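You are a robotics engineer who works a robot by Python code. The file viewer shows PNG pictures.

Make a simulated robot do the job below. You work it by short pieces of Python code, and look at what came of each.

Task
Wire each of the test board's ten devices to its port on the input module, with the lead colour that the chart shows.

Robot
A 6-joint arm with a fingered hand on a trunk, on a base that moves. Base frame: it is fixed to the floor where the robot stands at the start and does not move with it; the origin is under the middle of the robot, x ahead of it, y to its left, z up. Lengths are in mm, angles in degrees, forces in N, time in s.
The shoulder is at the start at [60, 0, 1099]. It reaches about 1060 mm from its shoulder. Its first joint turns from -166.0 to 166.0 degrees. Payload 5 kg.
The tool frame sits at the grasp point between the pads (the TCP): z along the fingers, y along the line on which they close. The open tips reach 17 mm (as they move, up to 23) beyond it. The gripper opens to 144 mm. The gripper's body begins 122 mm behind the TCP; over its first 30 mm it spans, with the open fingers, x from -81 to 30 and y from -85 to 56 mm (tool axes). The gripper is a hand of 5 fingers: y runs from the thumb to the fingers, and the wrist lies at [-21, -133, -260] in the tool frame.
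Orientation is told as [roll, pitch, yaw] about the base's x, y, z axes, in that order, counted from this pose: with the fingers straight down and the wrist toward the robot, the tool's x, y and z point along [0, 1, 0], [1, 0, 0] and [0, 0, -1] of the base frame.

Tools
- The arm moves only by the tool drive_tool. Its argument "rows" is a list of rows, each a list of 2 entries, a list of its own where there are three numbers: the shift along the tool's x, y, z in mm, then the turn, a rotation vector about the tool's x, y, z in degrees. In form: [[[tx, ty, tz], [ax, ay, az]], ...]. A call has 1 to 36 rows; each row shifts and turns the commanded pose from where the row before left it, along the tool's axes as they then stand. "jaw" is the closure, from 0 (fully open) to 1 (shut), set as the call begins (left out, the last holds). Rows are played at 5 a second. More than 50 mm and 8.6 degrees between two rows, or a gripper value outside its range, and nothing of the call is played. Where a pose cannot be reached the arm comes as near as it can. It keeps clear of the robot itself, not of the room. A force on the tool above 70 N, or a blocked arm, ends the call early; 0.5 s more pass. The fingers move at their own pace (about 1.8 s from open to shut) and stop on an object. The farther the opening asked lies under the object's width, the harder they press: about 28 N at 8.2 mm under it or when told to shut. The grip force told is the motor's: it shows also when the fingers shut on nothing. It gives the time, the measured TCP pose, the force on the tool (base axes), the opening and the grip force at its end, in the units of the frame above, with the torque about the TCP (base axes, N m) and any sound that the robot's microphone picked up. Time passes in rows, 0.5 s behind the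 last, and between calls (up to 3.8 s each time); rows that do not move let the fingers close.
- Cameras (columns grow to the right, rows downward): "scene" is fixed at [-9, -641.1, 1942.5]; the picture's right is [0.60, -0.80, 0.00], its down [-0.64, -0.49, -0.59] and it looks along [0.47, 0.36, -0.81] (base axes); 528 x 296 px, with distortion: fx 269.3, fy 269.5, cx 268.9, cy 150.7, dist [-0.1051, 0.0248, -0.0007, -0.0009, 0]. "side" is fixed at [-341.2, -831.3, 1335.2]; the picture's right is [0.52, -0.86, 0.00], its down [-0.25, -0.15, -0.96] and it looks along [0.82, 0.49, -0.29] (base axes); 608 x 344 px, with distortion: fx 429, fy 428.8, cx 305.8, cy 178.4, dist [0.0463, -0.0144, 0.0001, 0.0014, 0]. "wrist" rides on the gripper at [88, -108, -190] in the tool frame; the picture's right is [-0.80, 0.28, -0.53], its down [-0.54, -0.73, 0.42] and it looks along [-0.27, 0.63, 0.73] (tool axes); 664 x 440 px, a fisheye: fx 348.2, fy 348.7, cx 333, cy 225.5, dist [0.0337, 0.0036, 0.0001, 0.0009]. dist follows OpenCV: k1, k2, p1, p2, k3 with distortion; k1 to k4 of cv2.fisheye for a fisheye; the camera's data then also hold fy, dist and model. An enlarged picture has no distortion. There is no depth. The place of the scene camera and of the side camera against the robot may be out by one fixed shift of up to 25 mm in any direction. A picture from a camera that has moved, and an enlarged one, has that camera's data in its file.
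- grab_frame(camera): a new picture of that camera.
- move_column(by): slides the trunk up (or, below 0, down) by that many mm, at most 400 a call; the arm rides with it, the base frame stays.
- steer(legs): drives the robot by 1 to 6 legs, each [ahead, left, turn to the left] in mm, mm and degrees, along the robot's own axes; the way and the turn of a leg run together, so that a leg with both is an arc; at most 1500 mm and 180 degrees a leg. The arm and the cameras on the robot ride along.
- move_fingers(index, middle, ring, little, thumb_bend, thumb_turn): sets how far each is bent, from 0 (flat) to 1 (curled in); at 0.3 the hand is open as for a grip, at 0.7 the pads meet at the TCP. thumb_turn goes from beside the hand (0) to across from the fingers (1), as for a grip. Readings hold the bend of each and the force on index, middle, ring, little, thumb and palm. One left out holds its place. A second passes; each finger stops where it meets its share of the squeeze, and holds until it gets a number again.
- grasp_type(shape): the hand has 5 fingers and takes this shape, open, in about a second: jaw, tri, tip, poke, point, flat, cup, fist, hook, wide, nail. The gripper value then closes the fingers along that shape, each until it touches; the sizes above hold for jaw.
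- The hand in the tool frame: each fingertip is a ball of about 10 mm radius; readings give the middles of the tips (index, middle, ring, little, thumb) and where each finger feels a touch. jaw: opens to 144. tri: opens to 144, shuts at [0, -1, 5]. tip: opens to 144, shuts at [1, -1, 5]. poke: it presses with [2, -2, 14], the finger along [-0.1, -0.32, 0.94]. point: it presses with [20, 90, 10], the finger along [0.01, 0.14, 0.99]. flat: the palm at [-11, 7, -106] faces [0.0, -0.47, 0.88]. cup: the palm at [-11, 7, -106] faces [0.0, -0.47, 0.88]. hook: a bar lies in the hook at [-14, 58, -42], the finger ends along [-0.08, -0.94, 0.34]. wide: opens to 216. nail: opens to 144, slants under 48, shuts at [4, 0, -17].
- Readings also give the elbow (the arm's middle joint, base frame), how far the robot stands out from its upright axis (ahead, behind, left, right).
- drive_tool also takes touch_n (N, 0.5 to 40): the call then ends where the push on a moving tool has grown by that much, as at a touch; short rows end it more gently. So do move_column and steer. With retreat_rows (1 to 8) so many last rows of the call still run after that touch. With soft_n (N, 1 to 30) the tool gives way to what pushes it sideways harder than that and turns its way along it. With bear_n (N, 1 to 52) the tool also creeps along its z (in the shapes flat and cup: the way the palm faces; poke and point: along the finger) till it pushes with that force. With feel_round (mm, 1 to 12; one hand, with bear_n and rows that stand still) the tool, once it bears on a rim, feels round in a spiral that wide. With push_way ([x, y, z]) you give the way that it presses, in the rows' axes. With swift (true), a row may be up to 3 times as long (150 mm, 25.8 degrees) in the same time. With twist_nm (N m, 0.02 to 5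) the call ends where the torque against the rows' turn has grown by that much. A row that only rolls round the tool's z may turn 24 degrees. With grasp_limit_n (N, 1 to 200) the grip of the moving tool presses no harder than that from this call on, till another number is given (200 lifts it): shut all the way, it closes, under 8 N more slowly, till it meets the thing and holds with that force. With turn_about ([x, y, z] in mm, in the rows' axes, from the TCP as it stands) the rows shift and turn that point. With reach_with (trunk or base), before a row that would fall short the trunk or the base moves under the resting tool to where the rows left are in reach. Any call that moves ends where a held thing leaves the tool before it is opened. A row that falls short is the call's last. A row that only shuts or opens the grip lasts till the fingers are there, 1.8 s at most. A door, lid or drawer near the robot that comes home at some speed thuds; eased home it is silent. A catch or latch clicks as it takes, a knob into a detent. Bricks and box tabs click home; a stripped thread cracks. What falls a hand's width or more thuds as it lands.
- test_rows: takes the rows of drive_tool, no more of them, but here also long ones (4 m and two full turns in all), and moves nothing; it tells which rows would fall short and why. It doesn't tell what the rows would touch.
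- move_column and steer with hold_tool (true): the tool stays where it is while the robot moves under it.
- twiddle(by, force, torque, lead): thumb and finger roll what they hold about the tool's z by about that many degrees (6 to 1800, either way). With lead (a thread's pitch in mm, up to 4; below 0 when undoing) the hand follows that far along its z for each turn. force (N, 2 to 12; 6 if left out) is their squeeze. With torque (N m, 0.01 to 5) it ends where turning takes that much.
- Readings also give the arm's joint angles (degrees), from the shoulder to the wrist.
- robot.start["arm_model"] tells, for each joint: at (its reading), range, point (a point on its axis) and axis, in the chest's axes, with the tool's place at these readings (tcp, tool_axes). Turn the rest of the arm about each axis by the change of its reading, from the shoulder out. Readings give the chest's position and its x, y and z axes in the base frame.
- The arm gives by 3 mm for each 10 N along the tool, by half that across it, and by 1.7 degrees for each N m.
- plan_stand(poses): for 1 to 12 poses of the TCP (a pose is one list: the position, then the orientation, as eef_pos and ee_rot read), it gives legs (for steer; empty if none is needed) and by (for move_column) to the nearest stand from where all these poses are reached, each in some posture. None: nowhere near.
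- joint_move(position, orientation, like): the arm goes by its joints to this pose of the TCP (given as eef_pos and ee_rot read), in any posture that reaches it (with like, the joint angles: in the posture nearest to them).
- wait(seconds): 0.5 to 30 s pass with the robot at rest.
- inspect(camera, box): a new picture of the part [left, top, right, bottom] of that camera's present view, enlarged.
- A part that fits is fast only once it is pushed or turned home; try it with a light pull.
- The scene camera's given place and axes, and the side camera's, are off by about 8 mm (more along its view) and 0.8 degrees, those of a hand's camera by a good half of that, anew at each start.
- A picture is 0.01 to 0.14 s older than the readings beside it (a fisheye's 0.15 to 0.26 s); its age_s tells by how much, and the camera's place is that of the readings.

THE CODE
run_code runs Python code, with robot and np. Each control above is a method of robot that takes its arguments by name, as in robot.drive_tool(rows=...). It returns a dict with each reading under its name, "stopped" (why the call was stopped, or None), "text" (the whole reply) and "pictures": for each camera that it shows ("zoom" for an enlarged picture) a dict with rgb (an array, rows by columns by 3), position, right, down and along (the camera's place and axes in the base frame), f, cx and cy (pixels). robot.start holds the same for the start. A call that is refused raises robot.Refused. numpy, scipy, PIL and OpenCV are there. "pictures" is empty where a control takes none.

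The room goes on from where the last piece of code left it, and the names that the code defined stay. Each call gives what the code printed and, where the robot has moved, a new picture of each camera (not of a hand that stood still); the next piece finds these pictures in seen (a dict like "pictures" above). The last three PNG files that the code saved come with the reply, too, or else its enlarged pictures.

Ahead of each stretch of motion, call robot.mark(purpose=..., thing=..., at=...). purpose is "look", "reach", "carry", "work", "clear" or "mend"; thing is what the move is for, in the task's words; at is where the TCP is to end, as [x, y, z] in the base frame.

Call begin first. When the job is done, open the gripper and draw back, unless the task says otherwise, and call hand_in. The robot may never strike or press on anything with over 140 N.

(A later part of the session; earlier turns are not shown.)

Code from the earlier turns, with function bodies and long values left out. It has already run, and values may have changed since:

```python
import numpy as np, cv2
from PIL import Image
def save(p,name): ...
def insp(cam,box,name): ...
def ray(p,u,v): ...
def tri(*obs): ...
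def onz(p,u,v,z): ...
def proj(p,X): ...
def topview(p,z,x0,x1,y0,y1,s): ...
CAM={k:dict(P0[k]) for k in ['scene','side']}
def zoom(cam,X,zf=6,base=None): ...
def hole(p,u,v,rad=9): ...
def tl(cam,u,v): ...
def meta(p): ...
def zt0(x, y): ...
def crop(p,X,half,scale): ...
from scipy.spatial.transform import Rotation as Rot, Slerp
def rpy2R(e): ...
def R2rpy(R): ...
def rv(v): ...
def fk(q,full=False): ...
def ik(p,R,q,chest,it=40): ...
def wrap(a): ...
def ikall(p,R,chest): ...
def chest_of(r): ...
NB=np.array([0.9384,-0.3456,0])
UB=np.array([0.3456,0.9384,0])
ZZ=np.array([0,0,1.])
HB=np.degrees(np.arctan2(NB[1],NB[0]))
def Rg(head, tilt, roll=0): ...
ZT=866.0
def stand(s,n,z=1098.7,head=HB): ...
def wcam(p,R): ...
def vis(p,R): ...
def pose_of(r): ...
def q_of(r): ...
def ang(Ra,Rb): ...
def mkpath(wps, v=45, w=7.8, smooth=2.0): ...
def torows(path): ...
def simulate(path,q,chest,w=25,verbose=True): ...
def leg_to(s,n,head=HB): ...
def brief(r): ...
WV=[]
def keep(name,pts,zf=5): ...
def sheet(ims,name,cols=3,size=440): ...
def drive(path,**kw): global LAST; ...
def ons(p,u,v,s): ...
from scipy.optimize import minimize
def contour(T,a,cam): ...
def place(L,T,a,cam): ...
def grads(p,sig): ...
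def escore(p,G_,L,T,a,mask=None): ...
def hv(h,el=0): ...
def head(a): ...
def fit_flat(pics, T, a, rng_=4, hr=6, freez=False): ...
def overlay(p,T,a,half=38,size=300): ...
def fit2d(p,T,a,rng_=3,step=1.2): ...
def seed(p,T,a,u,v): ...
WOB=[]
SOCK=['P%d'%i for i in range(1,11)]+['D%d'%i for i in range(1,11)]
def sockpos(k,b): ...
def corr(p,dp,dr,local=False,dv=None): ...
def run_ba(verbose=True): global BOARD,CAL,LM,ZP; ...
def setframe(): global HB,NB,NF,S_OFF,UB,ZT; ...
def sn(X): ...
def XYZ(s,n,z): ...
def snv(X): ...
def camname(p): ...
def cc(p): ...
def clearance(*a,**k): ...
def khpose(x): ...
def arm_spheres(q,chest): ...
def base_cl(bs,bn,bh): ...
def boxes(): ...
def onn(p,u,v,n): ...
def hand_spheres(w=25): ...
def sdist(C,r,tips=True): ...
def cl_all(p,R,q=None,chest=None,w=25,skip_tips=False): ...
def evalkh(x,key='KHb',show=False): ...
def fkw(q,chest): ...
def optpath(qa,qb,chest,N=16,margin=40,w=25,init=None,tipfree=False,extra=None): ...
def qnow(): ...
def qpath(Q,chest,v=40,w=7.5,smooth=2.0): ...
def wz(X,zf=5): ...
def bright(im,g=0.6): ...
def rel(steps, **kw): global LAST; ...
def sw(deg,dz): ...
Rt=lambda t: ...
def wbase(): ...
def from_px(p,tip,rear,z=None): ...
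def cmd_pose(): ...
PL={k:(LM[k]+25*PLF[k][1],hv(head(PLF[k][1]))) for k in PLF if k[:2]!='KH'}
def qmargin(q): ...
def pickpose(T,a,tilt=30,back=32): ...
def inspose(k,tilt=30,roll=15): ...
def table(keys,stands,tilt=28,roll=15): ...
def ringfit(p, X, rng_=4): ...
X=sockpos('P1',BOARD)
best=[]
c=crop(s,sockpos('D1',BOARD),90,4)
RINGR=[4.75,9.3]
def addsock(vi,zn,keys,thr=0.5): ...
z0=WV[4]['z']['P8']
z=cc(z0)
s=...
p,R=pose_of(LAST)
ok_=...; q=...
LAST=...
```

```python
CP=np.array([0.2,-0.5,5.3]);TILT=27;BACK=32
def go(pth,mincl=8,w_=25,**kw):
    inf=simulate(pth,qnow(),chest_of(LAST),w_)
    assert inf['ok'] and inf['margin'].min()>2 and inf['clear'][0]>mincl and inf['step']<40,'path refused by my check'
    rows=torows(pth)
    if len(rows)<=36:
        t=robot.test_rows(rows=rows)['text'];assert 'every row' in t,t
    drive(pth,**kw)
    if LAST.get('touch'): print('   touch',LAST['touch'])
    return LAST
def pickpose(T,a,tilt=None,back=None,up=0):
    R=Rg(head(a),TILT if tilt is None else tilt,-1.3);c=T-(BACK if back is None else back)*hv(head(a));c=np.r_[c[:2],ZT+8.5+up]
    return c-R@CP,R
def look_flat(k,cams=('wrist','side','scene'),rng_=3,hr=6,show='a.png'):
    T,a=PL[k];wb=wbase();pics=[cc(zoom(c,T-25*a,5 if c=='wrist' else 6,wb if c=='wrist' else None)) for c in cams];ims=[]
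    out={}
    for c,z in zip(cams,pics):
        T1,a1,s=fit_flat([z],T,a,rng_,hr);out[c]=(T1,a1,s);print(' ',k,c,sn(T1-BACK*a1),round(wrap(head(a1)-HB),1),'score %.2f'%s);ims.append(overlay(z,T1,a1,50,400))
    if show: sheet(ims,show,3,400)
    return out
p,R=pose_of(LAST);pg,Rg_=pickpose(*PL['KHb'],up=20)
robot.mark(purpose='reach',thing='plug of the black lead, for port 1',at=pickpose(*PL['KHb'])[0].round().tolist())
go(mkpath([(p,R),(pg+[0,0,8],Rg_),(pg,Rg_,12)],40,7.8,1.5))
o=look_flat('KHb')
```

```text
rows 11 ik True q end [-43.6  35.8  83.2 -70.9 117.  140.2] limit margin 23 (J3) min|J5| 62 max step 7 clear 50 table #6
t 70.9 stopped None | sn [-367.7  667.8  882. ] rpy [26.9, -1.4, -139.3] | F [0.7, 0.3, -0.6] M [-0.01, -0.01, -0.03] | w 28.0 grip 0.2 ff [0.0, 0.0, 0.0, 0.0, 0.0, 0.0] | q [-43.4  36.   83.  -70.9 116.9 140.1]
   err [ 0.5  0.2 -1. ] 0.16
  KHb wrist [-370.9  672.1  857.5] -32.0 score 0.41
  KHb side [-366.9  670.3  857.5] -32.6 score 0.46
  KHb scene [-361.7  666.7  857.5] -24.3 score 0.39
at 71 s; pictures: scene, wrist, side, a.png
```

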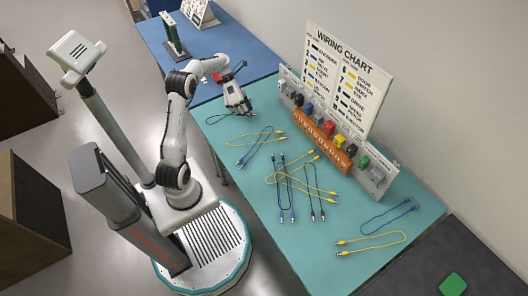

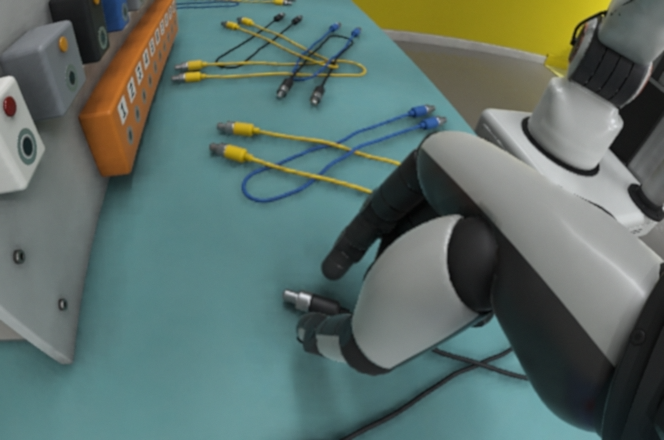

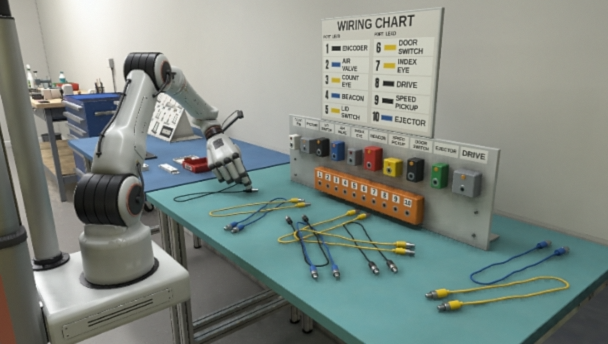

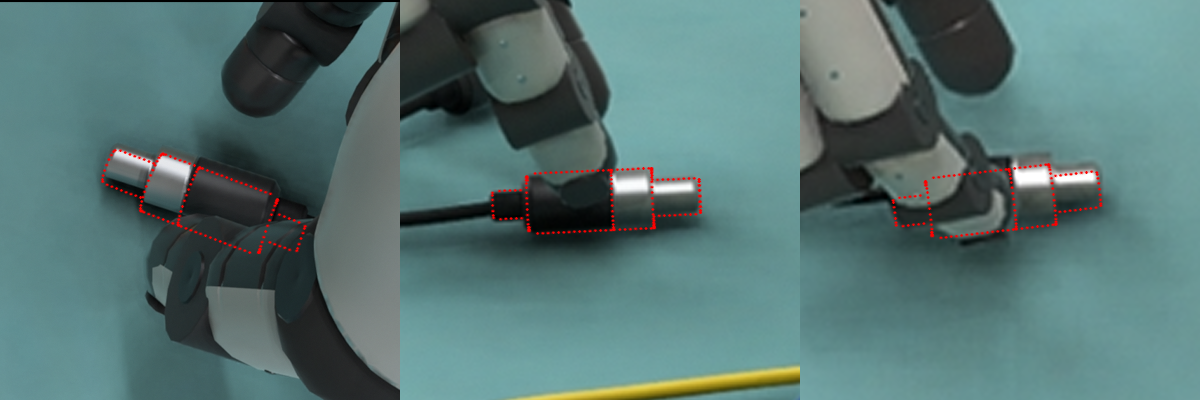

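```python
def descend(k=None,T=None,a=None,extra=1.5,tn=2.5,**kw):
    if k: T,a=PL[k]
    p,R=pose_of(LAST);pg,Rg_=pickpose(T,a,**kw);dz=p[2]-pg[2]
    zs=list(np.linspace(dz,4.5,max(2,int(np.ceil((dz-4.5)/5))+1)))+list(np.arange(3.0,-extra-0.01,-1.5))
    sl=Slerp([0,1],Rot.from_matrix([R,Rg_]));pth=[]
    for z in zs:
        t=min(1,(dz-z)/max(dz-9,1));pp=p+(pg-p)*t;pp[2]=pg[2]+z;pth.append((pp,sl([t]).as_matrix()[0]))
    go(pth,touch_n=tn);tips()
def tips():
    p,R=pose_of(LAST);f=np.array(LAST['fingertips']);print('   tips',f[0],f[4],'height',(f[[0,4]]@R.T+p)[:,2]-ZT)
descend('KHb')
```

```text
rows 7 ik True q end [-43.5  37.2  84.1 -69.2 113.9 143.1] limit margin 29 (J6) min|J5| 114 max step 1 clear 28 table #6
t 72.3 stopped stopped in row 4: the force on the tool changed by as much as was asked; the commanded pose now lies on the row's line, as far along as the tool got | sn [-368.4  668.5  869.1] rpy [26.9, -1.4, -139.2] | F [0.1, 0.9, 0.2] M [-0.01, -0.03, 0.01] | w 28.2 grip 0.1 ff [0.0, 0.1, 0.0, 0.0, 0.6, 0.0] | q [-43.5  36.8  83.5 -69.8 115.1 141.7]
   err [-0.2  0.9  7.6] 0.22
   touch [None, None, None, None, [-7.9, -29.1, 16.6]]
   tips [ 1.  24.9  5.7] [ -0.1 -27.3   5.3] height [15.2 13.8]
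at 72 s; pictures: scene, wrist, side
```

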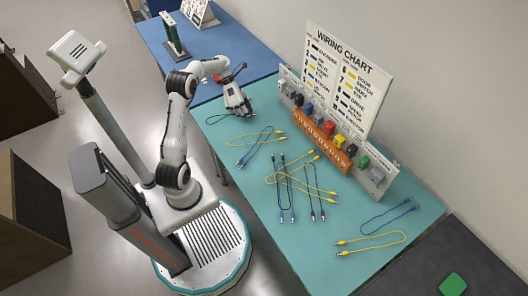

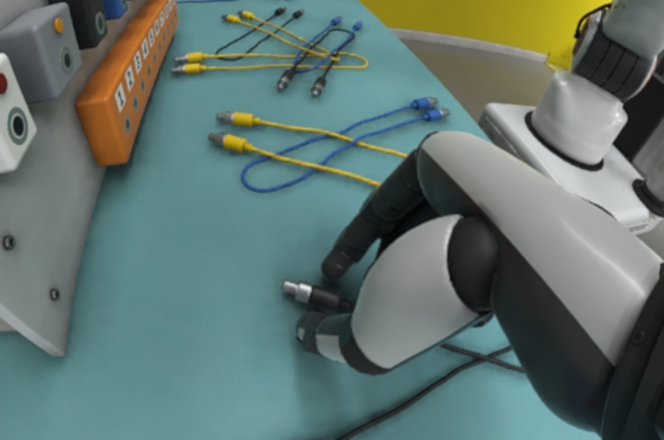

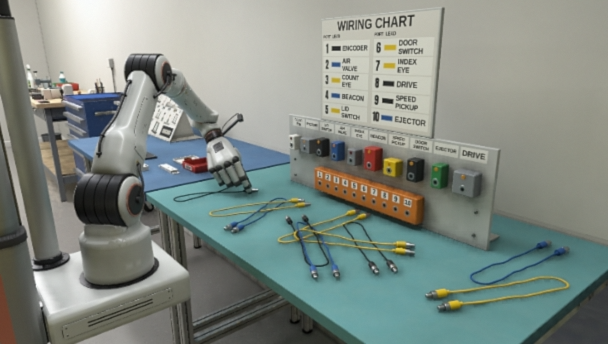

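```python
p,R=pose_of(LAST);a=PL['KHb'][1];th=p+R@[-7.9,-28,16.6]
def rl(d,dz): M=rv(a*d);return (th+M@(p-th)+[0,0,dz],M@R)
print(sn(rl(4,0)[0]+rl(4,0)[1]@[1,24.9,5.7]))
go([rl(0,0),rl(1.5,0),rl(3,-0.2),rl(4,-0.4)],touch_n=4);tips()
z=zoom('side',p,6);c=crop(z,p,70,5);z2w=wz(p,6);sheet([c['rgb'],z2w['rgb']],'a.png',2,700)
```

```text
[-344.1  658.8  861.4]
rows 3 ik True q end [-43.   33.9  87.4 -65.7 108.6 146.7] limit margin 25 (J6) min|J5| 109 max step 2 clear 31 table #6
t 73.6 stopped stopped in row 3: the force on the tool changed by as much as was asked; the commanded pose now lies on the row's line, as far along as the tool got | sn [-366.9  668.8  869.3] rpy [27.4, 2.1, -139.7] | F [0.2, 0.0, 1.0] M [-0.01, 0.02, 0.0] | w 29.0 grip 0.1 ff [0.8, 0.1, 0.0, 0.0, 0.1, 0.0] | q [-43.1  34.4  86.5 -66.7 110.  146.3]
   err [0.4 0.9 2.6] 0.87
   touch [[-8.2, 27.1, 16.5], None, None, None, None]
   tips [ 1.  24.9  5.7] [ -0.1 -27.3   5.3] height [13.9 15.7]
at 74 s; pictures: scene, wrist, side, a.png
```

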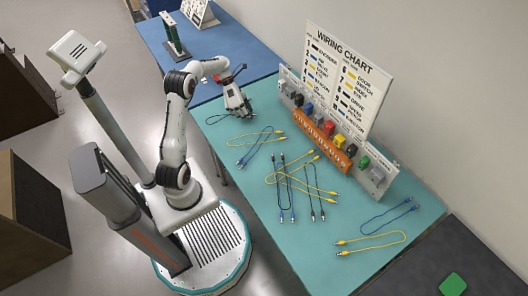

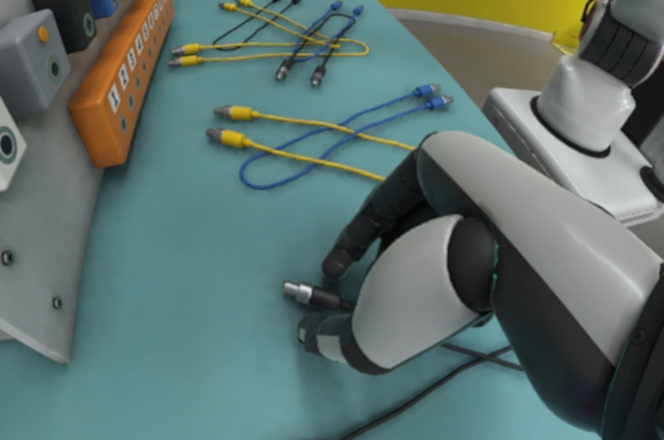

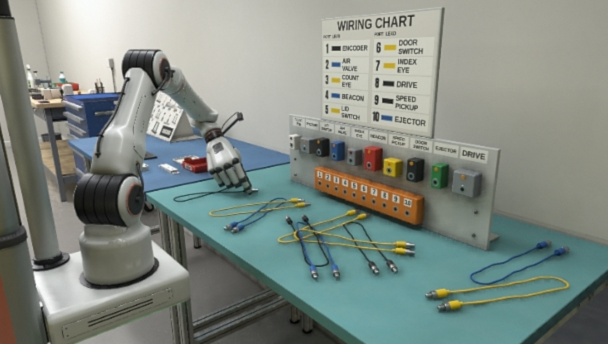

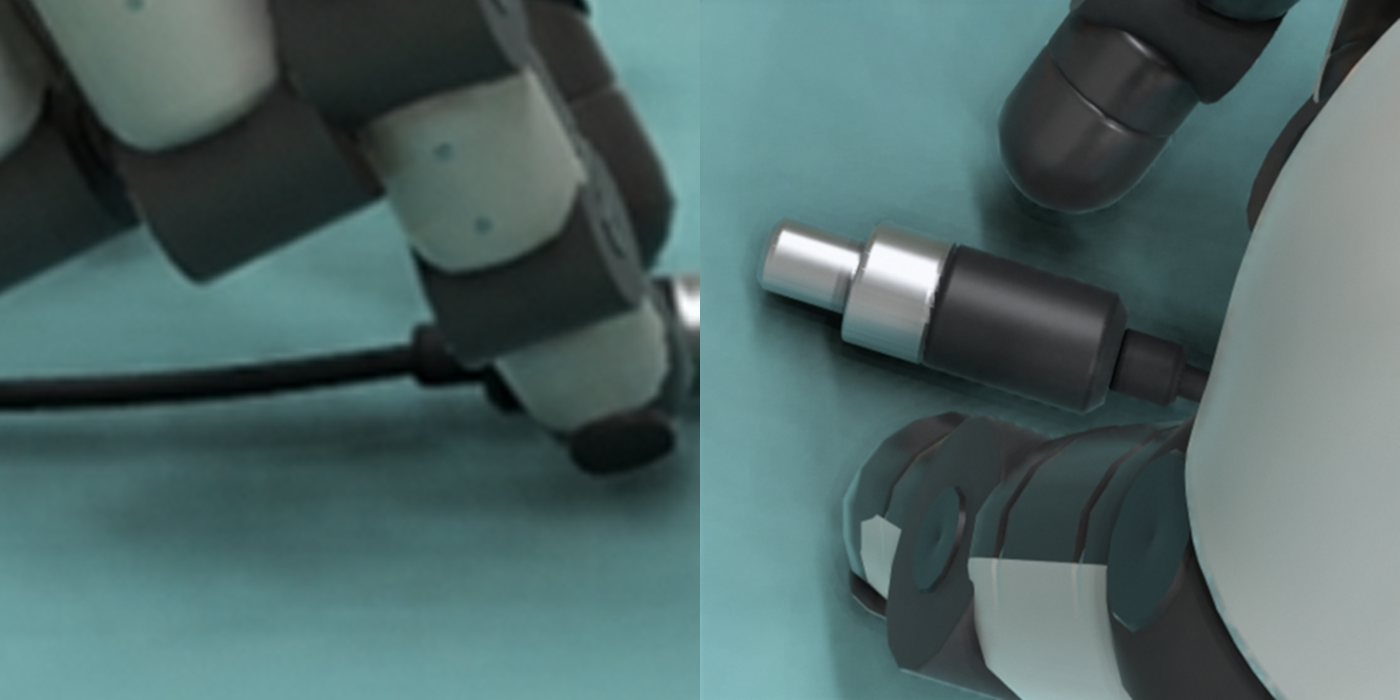

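```python
p,R=pose_of(LAST)
rel([-0.6*ZZ,-0.4*ZZ,0*ZZ,0*ZZ,0*ZZ],jaw=1.0,grasp_limit_n=18);tips()
p,R=pose_of(LAST);z=zoom('side',p,6);c=crop(z,p,70,5);z2w=wz(p,6);sheet([c['rgb'],z2w['rgb']],'a.png',2,700)
```

```text
t 75.9 stopped None | sn [-368.8  668.2  867.5] rpy [27.5, 1.9, -139.6] | F [-0.8, 0.1, 0.4] M [0.0, 0.04, 0.01] | w 9.0 grip 7.3 ff [6.9, 0.0, 0.1, 0.1, 5.9, 0.0] | q [-43.2  34.6  86.4 -66.6 109.9 146.4]
   touch [[0.0, 6.1, 9.1], None, None, None, [-2.3, -7.8, 8.3]]
   tips [ 0.9 13.9  6.2] [  0.  -15.7   4.2] height [12.1 14.4]
at 76 s; pictures: scene, wrist, side, a.png
```

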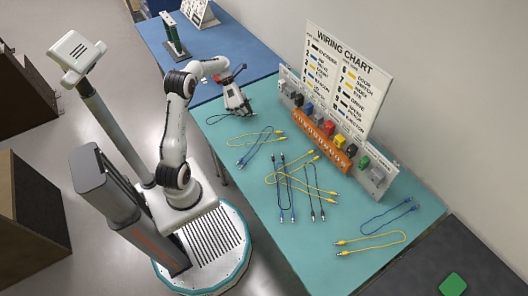

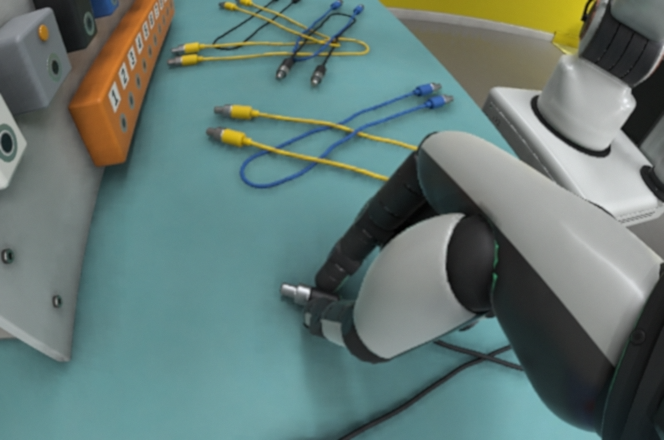

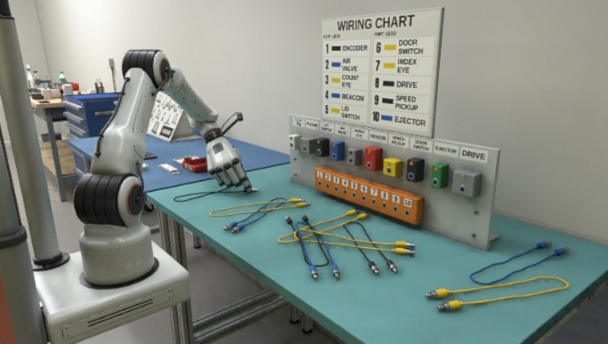

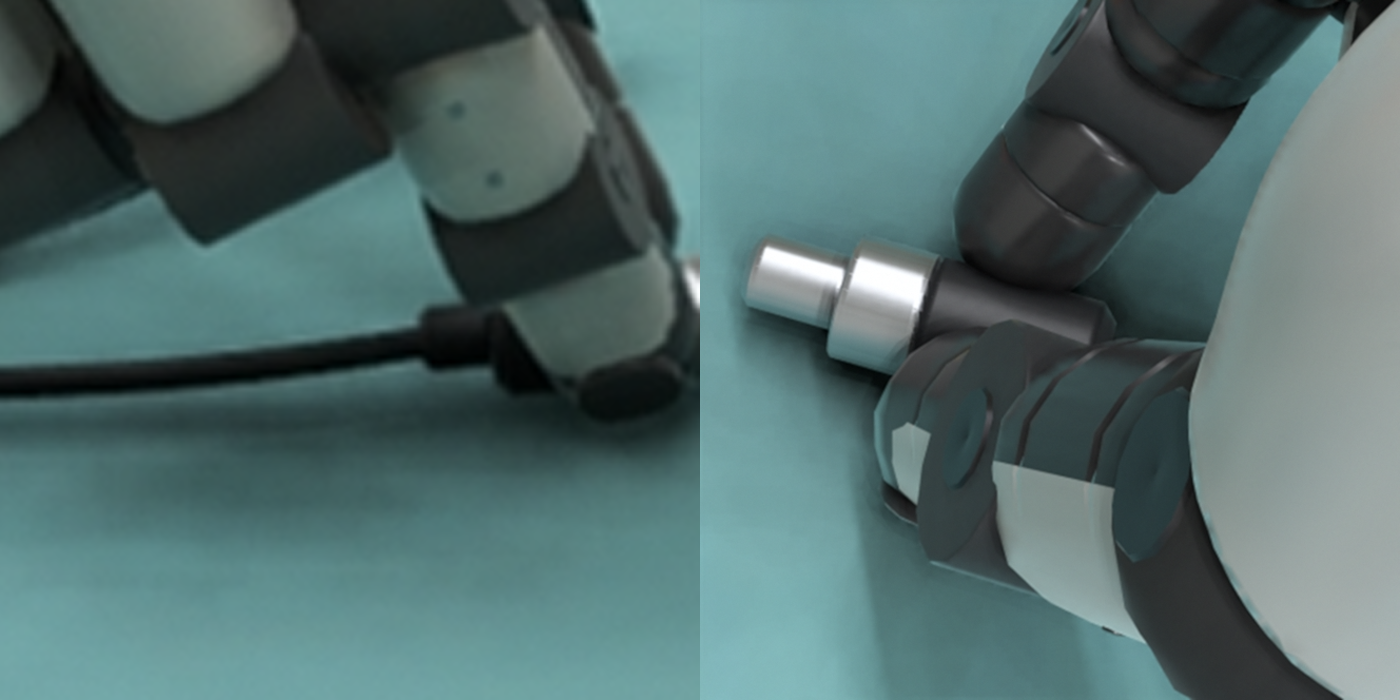

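```python
def occluders(r=None):
    r=r or LAST;p,R=pose_of(r);f=np.array(r['fingertips']);i,t=f[0],f[4];e=max(0,(i[1]-t[1])/2-15)
    chains=[[(i,9.5),(i+[3,15,-18],12),([10,44+0.35*e,-42],13),([17,44,-98],14)],[(t,10),(t+[1,-11+0.25*e,-24],14),([3,-42-0.5*e,-55],17),([5,-45-0.3*e,-100],28),([0,-55,-150],34)],
      [([-10,44,-96],13),([-11,42,-42],13),([-12,10,-45],12),(f[1],10)],[([-36,42,-98],13),([-35,40,-50],13),([-35,8,-55],12),(f[2],10)],[([-62,38,-103],13),([-58,37,-65],13),([-55,8,-68],11),(f[3],10)],
      [([0,15,-118],27),([-52,15,-118],27),([-50,-35,-150],32),([-21,-67,-172],38),([-21,-133,-260],48)]]
    C=[];Rr=[]
    for ch_ in chains:
        for (a,ra),(b,rb) in zip(ch_[:-1],ch_[1:]):
            a,b=np.array(a,float),np.array(b,float)
            for s in np.linspace(0,1,max(2,int(np.linalg.norm(b-a)/4))): C.append(a+(b-a)*s);Rr.append(ra+(rb-ra)*s)
    return np.array(C)@R.T+p,np.array(Rr)
def visible(P,cam,occ):
    d=cam-P;L=np.linalg.norm(d,axis=1);d/=L[:,None];v=occ[0][None]-P[:,None];t=np.clip((v*d[:,None]).sum(2),0,None)
    return (np.linalg.norm(v-t[...,None]*d[:,None],axis=2)>occ[1]+0.6).all(1)
_contour=contour;OCC=None
def contour(T,a,cam):
    L=_contour(T,a,cam)
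    if OCC is None: return L
    ok=visible(place(L,T,a,cam)[0],cam,OCC)
    if ok.sum()<3: ok[:3]=True
    return L[0][ok],L[1][ok]
def fit5(pics,T,a,rng_=3,prior=None,wts=None):
    # free pose: shift of the point 12 mm behind the tip, and two tilts
    e1=np.cross(ZZ,a);e1/=np.linalg.norm(e1);e2=np.cross(a,e1);C=T-12*a
    def pose(x): aa=a+(x[3]*e1+x[4]*e2)/20;aa/=np.linalg.norm(aa);return C+x[0]*a+x[1]*e1+x[2]*e2+12*aa,aa
    sc=[p['f']/((C-p['position'])@p['along']) for p in pics];x=np.zeros(5)
    for it,sg in enumerate((0.9,0.5,0.25)):
        TT,aa=pose(x);Ls=[contour(TT,aa,np.array(p['position'])) for p in pics];W=np.array([min(len(L[0]),90) for L in Ls],float)*(wts if wts else 1);W/=W.sum()
        Gs=[grads(p,max(0.8,sg*s)) for p,s in zip(pics,sc)]
        def f(x):
            TT,aa=pose(x);return -sum(w*escore(p,g,L,TT,aa) for w,p,g,L in zip(W,pics,Gs,Ls))+(prior(TT,aa) if prior else 0)
        if it==0 and rng_>0:
            g=np.arange(-rng_,rng_+.1,1.5);x=np.array(min(([i,j,k,0,0] for i in g for j in g for k in g),key=f))
        for _ in range(2):
            r=minimize(f,x,method='Nelder-Mead',options=dict(initial_simplex=np.vstack([x,x+np.eye(5)*sg*1.3]),xatol=0.02,fatol=1e-5,maxfev=500));x=r.x
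    TT,aa=pose(x);return TT,aa,[round(float(escore(p,g,L,TT,aa)),2) for p,g,L in zip(pics,Gs,Ls)],[len(L[0]) for L in Ls]
def inhand(T=None,a=None,show='a.png',rng_=3):
    # plug pose in the tool frame from the wrist camera; the pinch fixes its depth
    global OCC,TT_,AT_
    p,R=pose_of(LAST);OCC=occluders();f=np.array(LAST['fingertips']);mid=p+R@((f[0]+f[4])/2);yax=R[:,1]
    if T is None: T,a=p+R@TT_,R@AT_
    z=cc(wz(T-18*a,6))
    def prior(T,a): c=T+((mid-T)@a)*a;return 0.01*((c-mid)@yax)**2+0.0004*np.degrees(a@yax)**2
    T,a,s,n=fit5([z],T,a,rng_,prior);TT_,AT_=R.T@(T-p),R.T@a;c=T+((mid-T)@a)*a
    print('   in hand: tip',TT_,'tilt %.1f yaw %.1f'%(np.degrees(np.arctan2(AT_[2],AT_[0])),np.degrees(np.arcsin(AT_[1]))),'pinch %.1f behind tip, axis off pinch'%((T-mid)@a),R.T@(c-mid),s,n)
    im=overlay(z,T,a,42,600)
    if show: Image.fromarray(im).save(show)
    return im
T,a=PL['KHb'];p,R=pose_of(LAST);im=inhand(p+R@[0,-1,5]+32*a-6*ZZ,a)
print(sn(p+R@TT_),R@AT_)
```

```text
in hand: tip [25.9 -1.1 29.3] tilt 21.9 yaw -1.9 pinch 32.6 behind tip, axis off pinch [-4.8  0.9 12. ] [0.53] [92]
[-352.   700.7  853.5] [ 0.7 -0.7  0.1]
at 76 s; pictures: a.png
```

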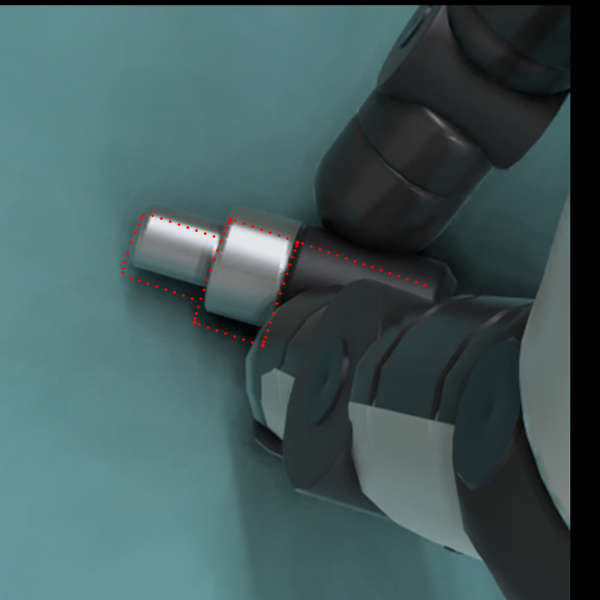

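```python
def grads(p,sig):
    L=np.log(cv2.GaussianBlur(p['rgb'].astype(np.float32),(0,0),0.6)+14);I=L.mean(2)
    im=np.dstack([0.16*I,1.1*(L[...,0]-L[...,1]),1.1*(L[...,2]-L[...,1])]);im=cv2.GaussianBlur(im,(0,0),sig)
    return cv2.Sobel(im,cv2.CV_32F,1,0,ksize=3)*sig/8,cv2.Sobel(im,cv2.CV_32F,0,1,ksize=3)*sig/8
T,a=PL['KHb'];p,R=pose_of(LAST);im=inhand(p+R@[0,-1,5]+32*a-6*ZZ,a)
print(sn(p+R@TT_),R@AT_)
z=cc(wz(p,6));G_=grads(z,3);Image.fromarray((np.tanh(np.sqrt((G_[0]**2+G_[1]**2).sum(2))/0.06)*255).astype(np.uint8)).save('b.png')
```

```text
in hand: tip [25.3  0.  27.7] tilt 31.6 yaw -0.0 pinch 33.0 behind tip, axis off pinch [-3.2  0.9  5.2] [0.5] [87]
[-351.6  699.   854.6] [ 0.6 -0.8 -0.1]
at 76 s; pictures: a.png, b.png
```

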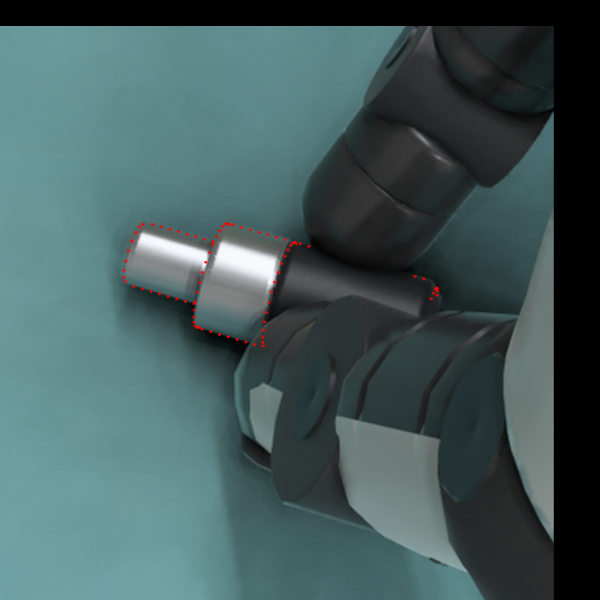

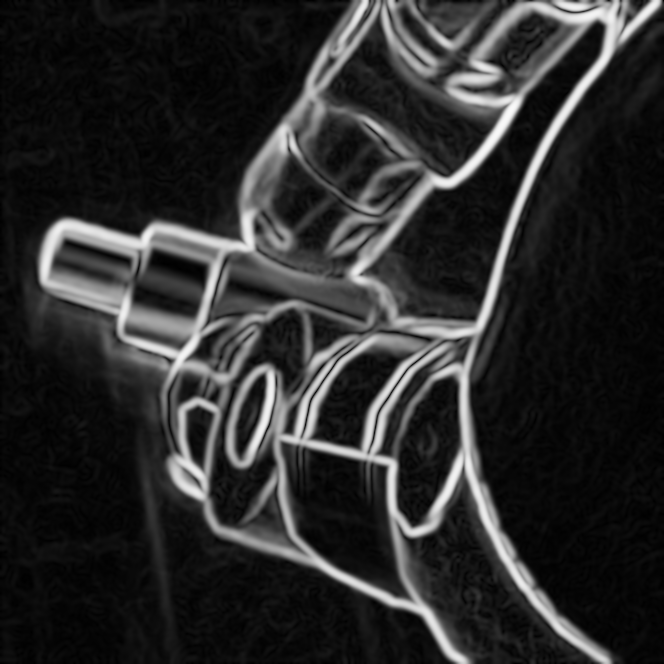

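```python
def Rtool(a_t,roll):
    # tool orientation that lays the plug axis a_t (tool frame) along the socket axis
    y=np.array([0,1.,0]);y-=(y@a_t)*a_t;y/=np.linalg.norm(y);Bt=np.stack([a_t,y,np.cross(a_t,y)],1)
    Bw=np.stack([NB,-UB,-ZZ],1);return rv(NB*roll)@Bw@Bt.T
def prepose(k,gap,roll,T_t=None,a_t=None):
    T_t=TT_ if T_t is None else T_t;a_t=AT_ if a_t is None else a_t
    R=Rtool(a_t,roll);return sockpos(k,BOARD)-gap*NB-R@T_t,R
a27=np.array([np.cos(np.radians(27)),0,np.sin(np.radians(27))])
for k in ('P1','P5','P10','D2','D9'):
    s=k+': '
    for roll in (-25,-15,0,15,30,45):
        p_,R_=prepose(k,10,roll,TT_,a27);occ=occluders(dict(eef_pos=p_,ee_rot=R2rpy(R_),fingertips=LAST['fingertips']))
        T=p_+R_@TT_;o=[]
        for cam in ('side','scene'):
            c=cc(CAM[cam])['position'];L=_contour(T,NB,c);o.append(int(visible(place(L,T,NB,c)[0],c,occ).sum()))
        s+=' roll %d %s'%(roll,o)
    print(s)
```

```text
P1:  roll -25 [120, 86] roll -15 [115, 37] roll 0 [95, 0] roll 15 [18, 0] roll 30 [0, 7] roll 45 [0, 40]
P5:  roll -25 [117, 48] roll -15 [110, 0] roll 0 [75, 0] roll 15 [1, 3] roll 30 [0, 11] roll 45 [0, 0]
P10:  roll -25 [108, 4] roll -15 [99, 0] roll 0 [54, 0] roll 15 [0, 0] roll 30 [0, 22] roll 45 [0, 0]
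D2:  roll -25 [123, 102] roll -15 [120, 69] roll 0 [109, 0] roll 15 [47, 0] roll 30 [0, 7] roll 45 [0, 45]
D9:  roll -25 [106, 0] roll -15 [101, 0] roll 0 [73, 0] roll 15 [9, 0] roll 30 [0, 0] roll 45 [0, 0]
at 76 s; pictures: none, as the robot has not moved
```

```python
AT_=np.array([np.cos(np.radians(29)),0,np.sin(np.radians(29))]);TT_=TT_+[0.5,0.5,-1.0]
def carry(k,via=(),lift=30,gap=12,roll=0,v=40,mark=None,**kw):
    p,R=pose_of(LAST);pe,Re=prepose(k,gap,roll)
    robot.mark(purpose='carry',thing=mark or k,at=prepose(k,-12,roll)[0].round().tolist())
    ps=[p+[0,0,lift]]+[np.array(x,float) for x in via]+[pe-32*NB+[0,0,6]]
    L=np.r_[0,np.cumsum([np.linalg.norm(b-a) for a,b in zip(ps[:-1],ps[1:])])];sl=Slerp([0,1],Rot.from_matrix([R,Re]))
    wps=[(p,R),(ps[0],R,18)]+[(x,sl([l/L[-1]]).as_matrix()[0]) for x,l in zip(ps[1:],L[1:])]+[(pe,Re,16)]
    go(mkpath(wps,v,7.8,2),w_=12,**kw);tips()
def views(k,show='a.png',cams=('wrist','side')):
    global OCC
    p,R=pose_of(LAST);OCC=occluders();X=sockpos(k,BOARD);T=p+R@TT_;mid=(X+T-20*NB)/2
    return [cc(wz(mid,5.5)) if c=='wrist' else cc(zoom(c,mid,6)) for c in cams]
carry('P1',mark='black lead to port 1')
V=views('P1');p,R=pose_of(LAST);sheet([overlay(z,p+R@TT_,R@AT_,55,700) for z in V],'a.png',2,700)
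```

```text
rows 11 ik True q end [-21.3  17.6 107.7 -74.1  69.1 134.4] limit margin 26 (J6) min|J5| 69 max step 9 clear 31 table #6
t 77.1 stopped stopped in row 4: the held thing left the tool; the commanded pose is now the measured one | sn [-363.   670.9  888.9] rpy [27.3, 1.5, -138.6] | F [0.8, 0.7, -0.4] M [0.01, 0.01, 0.0] | w 0.1 grip 9.2 ff [0.0, 0.1, 0.1, 0.0, 0.1, 0.0] | q [-42.8  32.7  86.5 -68.5 112.  143. ]
   err [-182.4 -113.1  -16.8] 28.9
   tips [2.1 8.  6.5] [  0.5 -11.    4.4] height [34.  35.6]
at 77 s; pictures: scene, wrist, side, a.png
```

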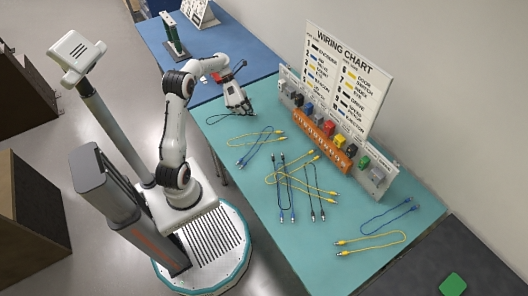

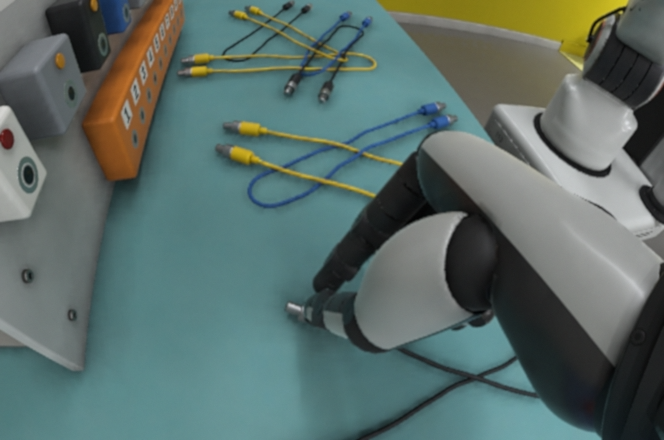

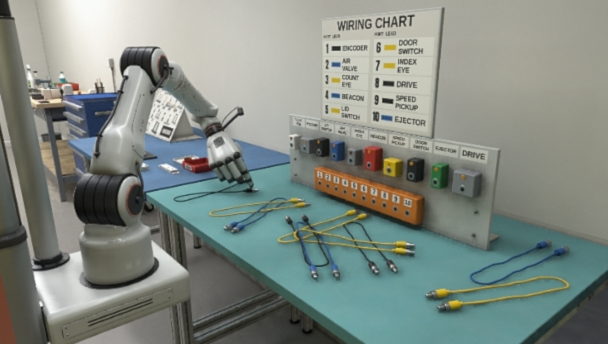

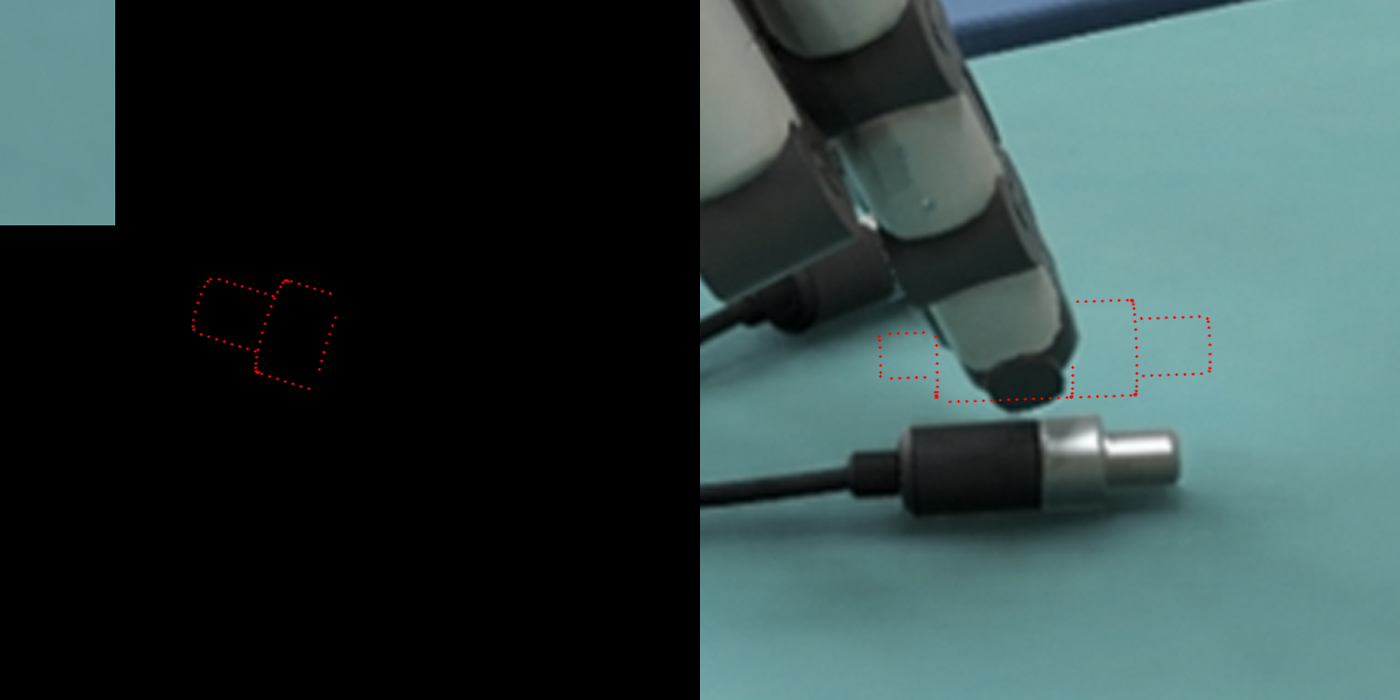

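```python
OCC=None
robot.mark(purpose='mend',thing='plug of the black lead, new grip with the nails',at=pickpose(*PL['KHb'])[0].round().tolist())
LAST=robot.grasp_type(shape='nail');brief(LAST);print(LAST['fingertips'],LAST['bend'])
o=look_flat('KHb',('wrist','side'),4.5,show='b.png')
PL['KHb']=o['wrist'][:2]
p,R=pose_of(LAST);pg,Rg_=pickpose(*PL['KHb'],tilt=21,back=33,up=22)
go(mkpath([(p,R),(pg,Rg_)],5,1.5,1.5),jaw=0.81);tips();print(LAST['bend'],LAST['fingertips'])
p,R=pose_of(LAST);z=zoom('side',p,6);c=crop(z,p,90,4);z2w=wz(p,5);z3_=zoom('scene',p,6);sheet([c['rgb'],z2w['rgb'],crop(z3_,p,60,6)['rgb']],'a.png',3,560)
```

```text
t 78.0 stopped None | sn [-362.8  670.5  888.8] rpy [27.0, 1.7, -138.6] | F [0.0, 0.1, 1.2] M [0.0, -0.01, 0.01] | w 131.9 grip 0.1 ff [0.1, 0.0, 0.0, 0.1, 0.1, 0.0] | q [-42.8  32.6  86.5 -68.3 111.8 143. ]
[[-0.6, 74.3, 6.3], [-13.0, -5.7, -66.7], [-34.8, -10.4, -78.4], [-50.7, -11.1, -88.1], [1.8, -76.5, 3.8]] [0.33, 0.93, 0.95, 0.96, 0.34, 0.98]
  KHb wrist [-368.   671.4  857.5] -29.6 score 0.37
  KHb side [-367.7  670.5  857.5] -29.4 score 0.24
rows 6 ik True q end [-41.5  36.3  80.2 -68.6 119.2 133.1] limit margin 29 (J6) min|J5| 112 max step 2 clear 53 table #6
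t 80.9 stopped None | sn [-367.4  667.9  884.5] rpy [20.9, -1.5, -139.3] | F [0.0, -0.2, -0.3] M [0.01, 0.0, -0.01] | w 40.9 grip 0.0 ff [0.1, 0.0, 0.0, 0.0, 0.0, 0.1] | q [-41.4  36.2  80.3 -68.7 119.3 132.8]
   err [ 1.8 -0.7 -0.8] 0.23
   tips [  2.6  26.  -14.2] [  1.9 -29.8 -16.4] height [49.5 49.8]
[0.71, 0.93, 0.95, 0.96, 0.48, 1.0] [[2.6, 26.0, -14.2], [-13.0, -5.7, -66.7], [-34.8, -10.4, -78.4], [-50.7, -11.1, -88.1], [1.9, -29.8, -16.4]]
at 81 s; pictures: scene, wrist, side, b.png, a.png
```

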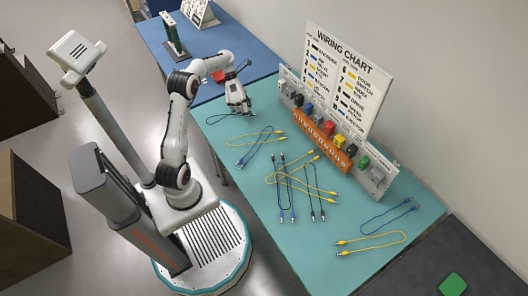

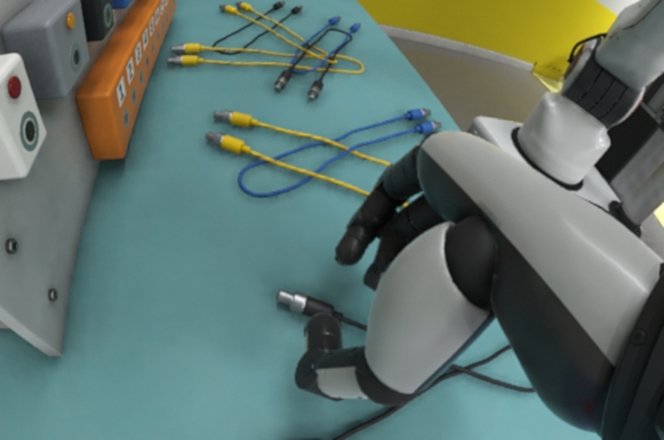

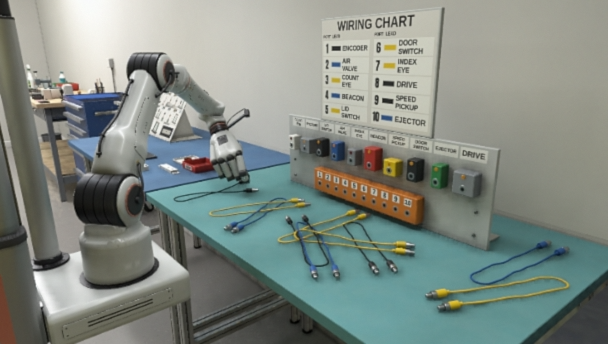

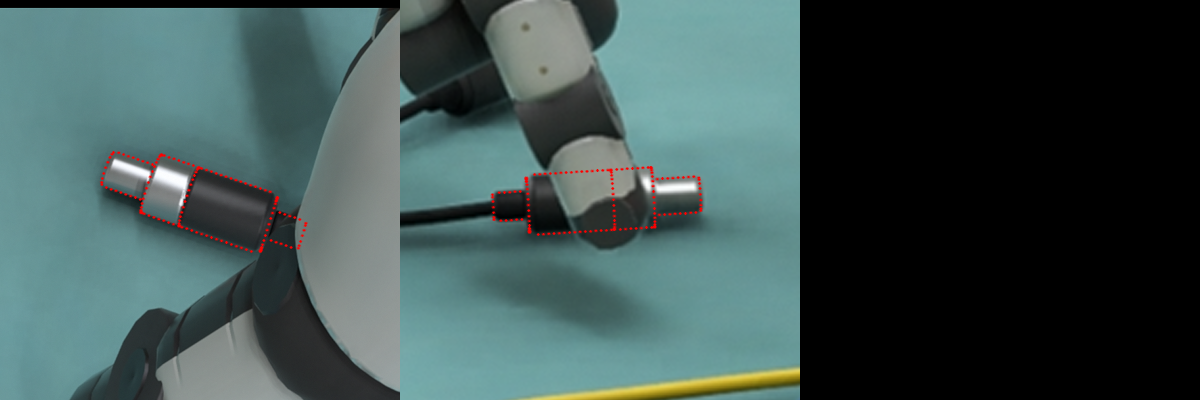

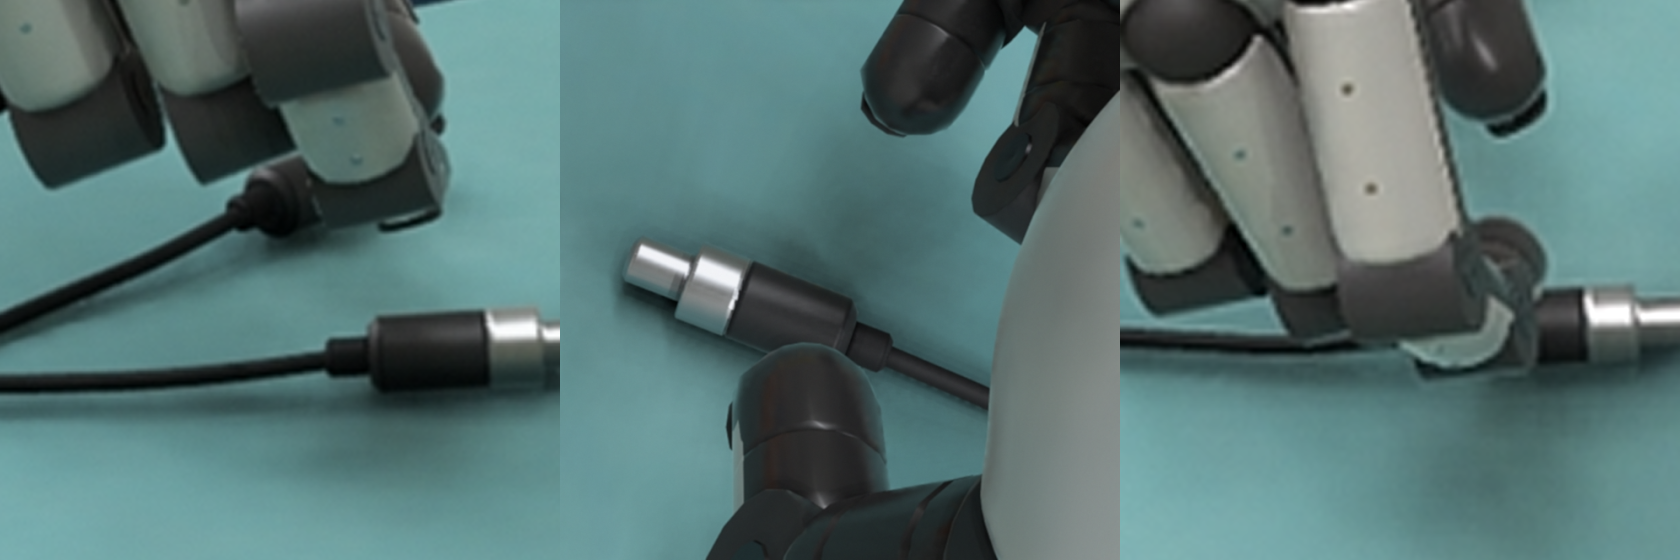

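```python
def Rr(h,tilt,roll=0): return rv(hv(h)*roll)@Rg(h+180,-tilt)
def both(q): return [q,wrap(np.r_[q[:3],q[3]+180,-q[4],q[5]+180])]
def rpick(T,a,tilt=53,back=32,up=0,yaw=0,roll=0):
    R=Rr(head(a)+yaw,tilt,roll);c=T-back*hv(head(a));return np.r_[c[:2],ZT+10+up]-R@CP,R
def rins(k,tilt=53,roll=-35,gap=-12):
    R=Rr(HB,tilt,roll);return sockpos(k,BOARD)-(32+gap)*NB-R@CP,R
def table(keys,stands,tilt=53,roll=-35):
    for st in stands:
        chs=stand(*st[:3],HB);print('--',st);out=[]
        for k in keys:
            p,R=rins(k,tilt,roll) if k in SOCK else rpick(*PL[k],tilt)
            q=ikall(p,R,chs)
            if q is None: out.append(k+' none');continue
            q=min(both(q),key=lambda q:abs(q[5]));out.append(k+' [%d|%d %d %d]%s'%(q[2],q[3],q[4],q[5],'!' if qmargin(q)<8 else ''))
        print('  '.join(out))
table(['P10','P8','P6','D10','D9','D7','BRa','BRb','YRa','KBa','BMa','YXa','KAb','YMb'],[(150,60,1000),(300,100,1000),(450,100,1000),(150,60,1150),(300,100,1150),(450,130,1150)])
table(['P5','P1','D5','D1','YMa','YLa','YLb','BLa','KAb','KHb','KHa'],[(-127,115,1000),(-200,30,1000),(-200,30,1150),(0,30,1000),(0,30,1150)])
FTC=[[1,14,5.5],[-12,-3,-83],[-35,-6,-92],[-53,-8,-100],[1,-15.2,4]]
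for k in ('P1','P5','P10','D1','D5','D10'):
    s=k+': '
    for roll in (0,-20,-30,-40,-55):
        p_,R_=rins(k,53,roll,10);occ=occluders(dict(eef_pos=p_,ee_rot=R2rpy(R_),fingertips=FTC));cm=p_+R_@[88,-111,-196];occ=(np.vstack([occ[0],cm]),np.r_[occ[1],22])
        T=sockpos(k,BOARD)-10*NB;o=[]
        for c in (cc(CAM['side'])['position'],cc(CAM['scene'])['position']):
            L=_contour(T,NB,c);P=place(L,T,NB,c)[0];v=visible(P,c,occ);o.append(int(v[L[0][:,0]>-23].sum()))
        s+=' roll %d %s'%(roll,o)
    print(s,'| clear',clearance(*rins(k),w=15,skip_tips=True))
```

```text
-- (150, 60, 1000)
P10 [109|-136 -23 5]  P8 [109|-146 -17 24]  P6 [106|-168 -14 54]!  D10 [95|-152 -48 0]  D9 [100|-153 -42 8]  D7 [102|-166 -32 37]!  BRa none  BRb none  YRa none  KBa [117|-93 81 45]  BMa [131|-87 90 50]  YXa [132|10 -28 -60]  KAb [96|-158 -104 -53]!  YMb [117|-91 -47 -29]
-- (300, 100, 1000)
P10 [114|-165 -12 52]!  P8 [109|-18 13 -89]  P6 [102|-35 18 -69]  D10 [109|-156 -35 20]!  D9 [109|-165 -30 37]!  D7 [103|167 -28 75]!  BRa [70|-120 -60 -7]  BRb [66|-124 -64 -8]  YRa [62|-107 168 6]!  KBa [113|-87 96 43]  BMa [120|-80 106 48]  YXa [136|-142 36 75]  KAb [104|-142 -89 -43]  YMb [121|-63 -34 -37]
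-- (450, 100, 1000)
P10 [103|-34 18 -71]  P8 [94|-41 24 -62]  P6 [81|-44 32 -61]  D10 [107|-178 -28 57]!  D9 [103|167 -29 76]!  D7 [88|-32 37 -80]  BRa [83|-106 -46 -8]  BRb [82|-110 -50 -9]  YRa none  KBa [93|-86 113 35]  BMa [96|-81 122 38]  YXa [123|-117 46 57]  KAb [93|-130 -78 -30]  YMb [110|-23 -21 -37]
-- (150, 60, 1150)
P10 [111|-78 -18 -52]  P8 [111|-60 -12 -60]  P6 [109|-28 -7 -75]  D10 [104|-127 -34 -21]  D9 [108|-123 -27 -16]  D7 [111|-126 -13 4]  BRa none  BRb none  YRa none  KBa [114|-98 75 65]  BMa [128|-90 78 74]  YXa [130|16 -53 -52]  KAb [94|-152 -94 -60]  YMb [114|-75 -54 -55]
-- (300, 100, 1150)
P10 [117|-16 -11 -85]  P8 [112|-154 8 58]  P6 [104|-112 10 12]  D10 [118|-114 -19 -16]  D9 [118|-115 -12 -4]  D7 [112|-23 6 -81]  BRa [68|-110 -57 -22]  BRb [63|-115 -61 -20]  YRa [59|-80 140 36]  KBa [110|-86 85 62]  BMa [118|-75 89 68]  YXa [133|14 -57 -88]  KAb [101|-134 -81 -55]  YMb [119|-49 -49 -63]
-- (450, 130, 1150)
P10 [111|-125 12 26]  P8 [101|-95 15 -1]  P6 [89|-75 21 -20]  D10 [121|-131 -4 22]  D9 [117|-42 5 -60]  D7 [102|-56 19 -43]  BRa [88|-88 -48 -34]  BRb [87|-94 -51 -33]  YRa [70|-66 137 50]  KBa [95|-78 99 54]  BMa [97|-70 106 58]  YXa [125|-137 58 80]  KAb [97|-119 -72 -46]  YMb [113|-1 -41 -48]
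-- (-127, 115, 1000)
P5 [117|-129 -29 -12]  P1 [119|-141 -14 21]  D5 [111|-151 -39 8]  D1 [105|163 -29 81]!  YMa [112|-120 -70 -34]  YLa [143|6 -30 -56]!  YLb [144|-64 -40 -44]!  BLa [113|-73 119 48]  KAb [87|167 -132 -81]!  KHb [139|-141 37 75]!  KHa [127|-74 -40 -36]
-- (-200, 30, 1000)
P5 [96|-138 -37 -10]  P1 [103|-141 -24 10]  D5 [91|-154 -47 4]  D1 [93|179 -31 57]!  YMa [89|-127 -74 -25]  YLa [129|-35 -29 -53]  YLb [127|-79 -43 -35]  BLa [102|-81 117 40]  KAb [53|-71 -160 46]!  KHb [133|13 -29 -87]  KHa [116|-93 -48 -29]
-- (-200, 30, 1150)
P5 [99|-109 -29 -38]  P1 [106|-86 -16 -42]  D5 [99|-130 -32 -16]  D1 [102|-160 -10 48]!  YMa [86|-119 -70 -39]  YLa [127|-3 -51 -46]  YLb [124|-64 -55 -64]  BLa [100|-73 101 58]  KAb [50|161 -139 -85]!  KHb [131|26 -54 -54]  KHa [114|-78 -54 -54]
-- (0, 30, 1000)
P5 [103|-145 -21 19]  P1 [97|176 -17 70]!  D5 [96|-167 -33 36]!  D1 [75|153 -40 88]  YMa [107|-105 -55 -26]  YLa [123|-155 27 84]  YLb [129|-17 -28 -40]  BLa [84|-83 141 33]  KAb [82|-176 -122 -65]!  KHb [112|-123 35 59]  KHa [101|-74 -30 -22]
-- (0, 30, 1150)
P5 [106|-79 -13 -44]  P1 [100|170 1 86]!  D5 [105|-133 -15 10]  D1 [84|-34 21 -71]  YMa [105|-92 -57 -47]  YLa [120|6 -47 -85]  YLb [126|-1 -51 -47]  BLa [82|-68 121 52]  KAb [79|-170 -109 -67]!  KHb [110|-145 46 80]  KHa [99|-56 -39 -49]
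P1:  roll 0 [35, 69] roll -20 [35, 64] roll -30 [38, 62] roll -40 [47, 52] roll -55 [52, 51] | clear (35.66199521833772, 'module', 7)
P5:  roll 0 [29, 69] roll -20 [26, 63] roll -30 [31, 60] roll -40 [42, 54] roll -55 [49, 48] | clear (28.118442008875604, 'module', 8)
P10:  roll 0 [6, 53] roll -20 [10, 65] roll -30 [11, 61] roll -40 [15, 59] roll -55 [40, 47] | clear (28.118442008875604, 'module', 8)
D1:  roll 0 [40, 67] roll -20 [42, 62] roll -30 [51, 55] roll -40 [54, 51] roll -55 [60, 55] | clear (33.81529825880898, 'devices', 7)
D5:  roll 0 [25, 67] roll -20 [27, 61] roll -30 [33, 56] roll -40 [45, 48] roll -55 [51, 46] | clear (28.046846507891587, 'devices', 8)
D10:  roll 0 [0, 0] roll -20 [0, 66] roll -30 [0, 62] roll -40 [7, 59] roll -55 [32, 43] | clear (28.046846507891587, 'devices', 8)
at 81 s; pictures: none, as the robot has not moved
```

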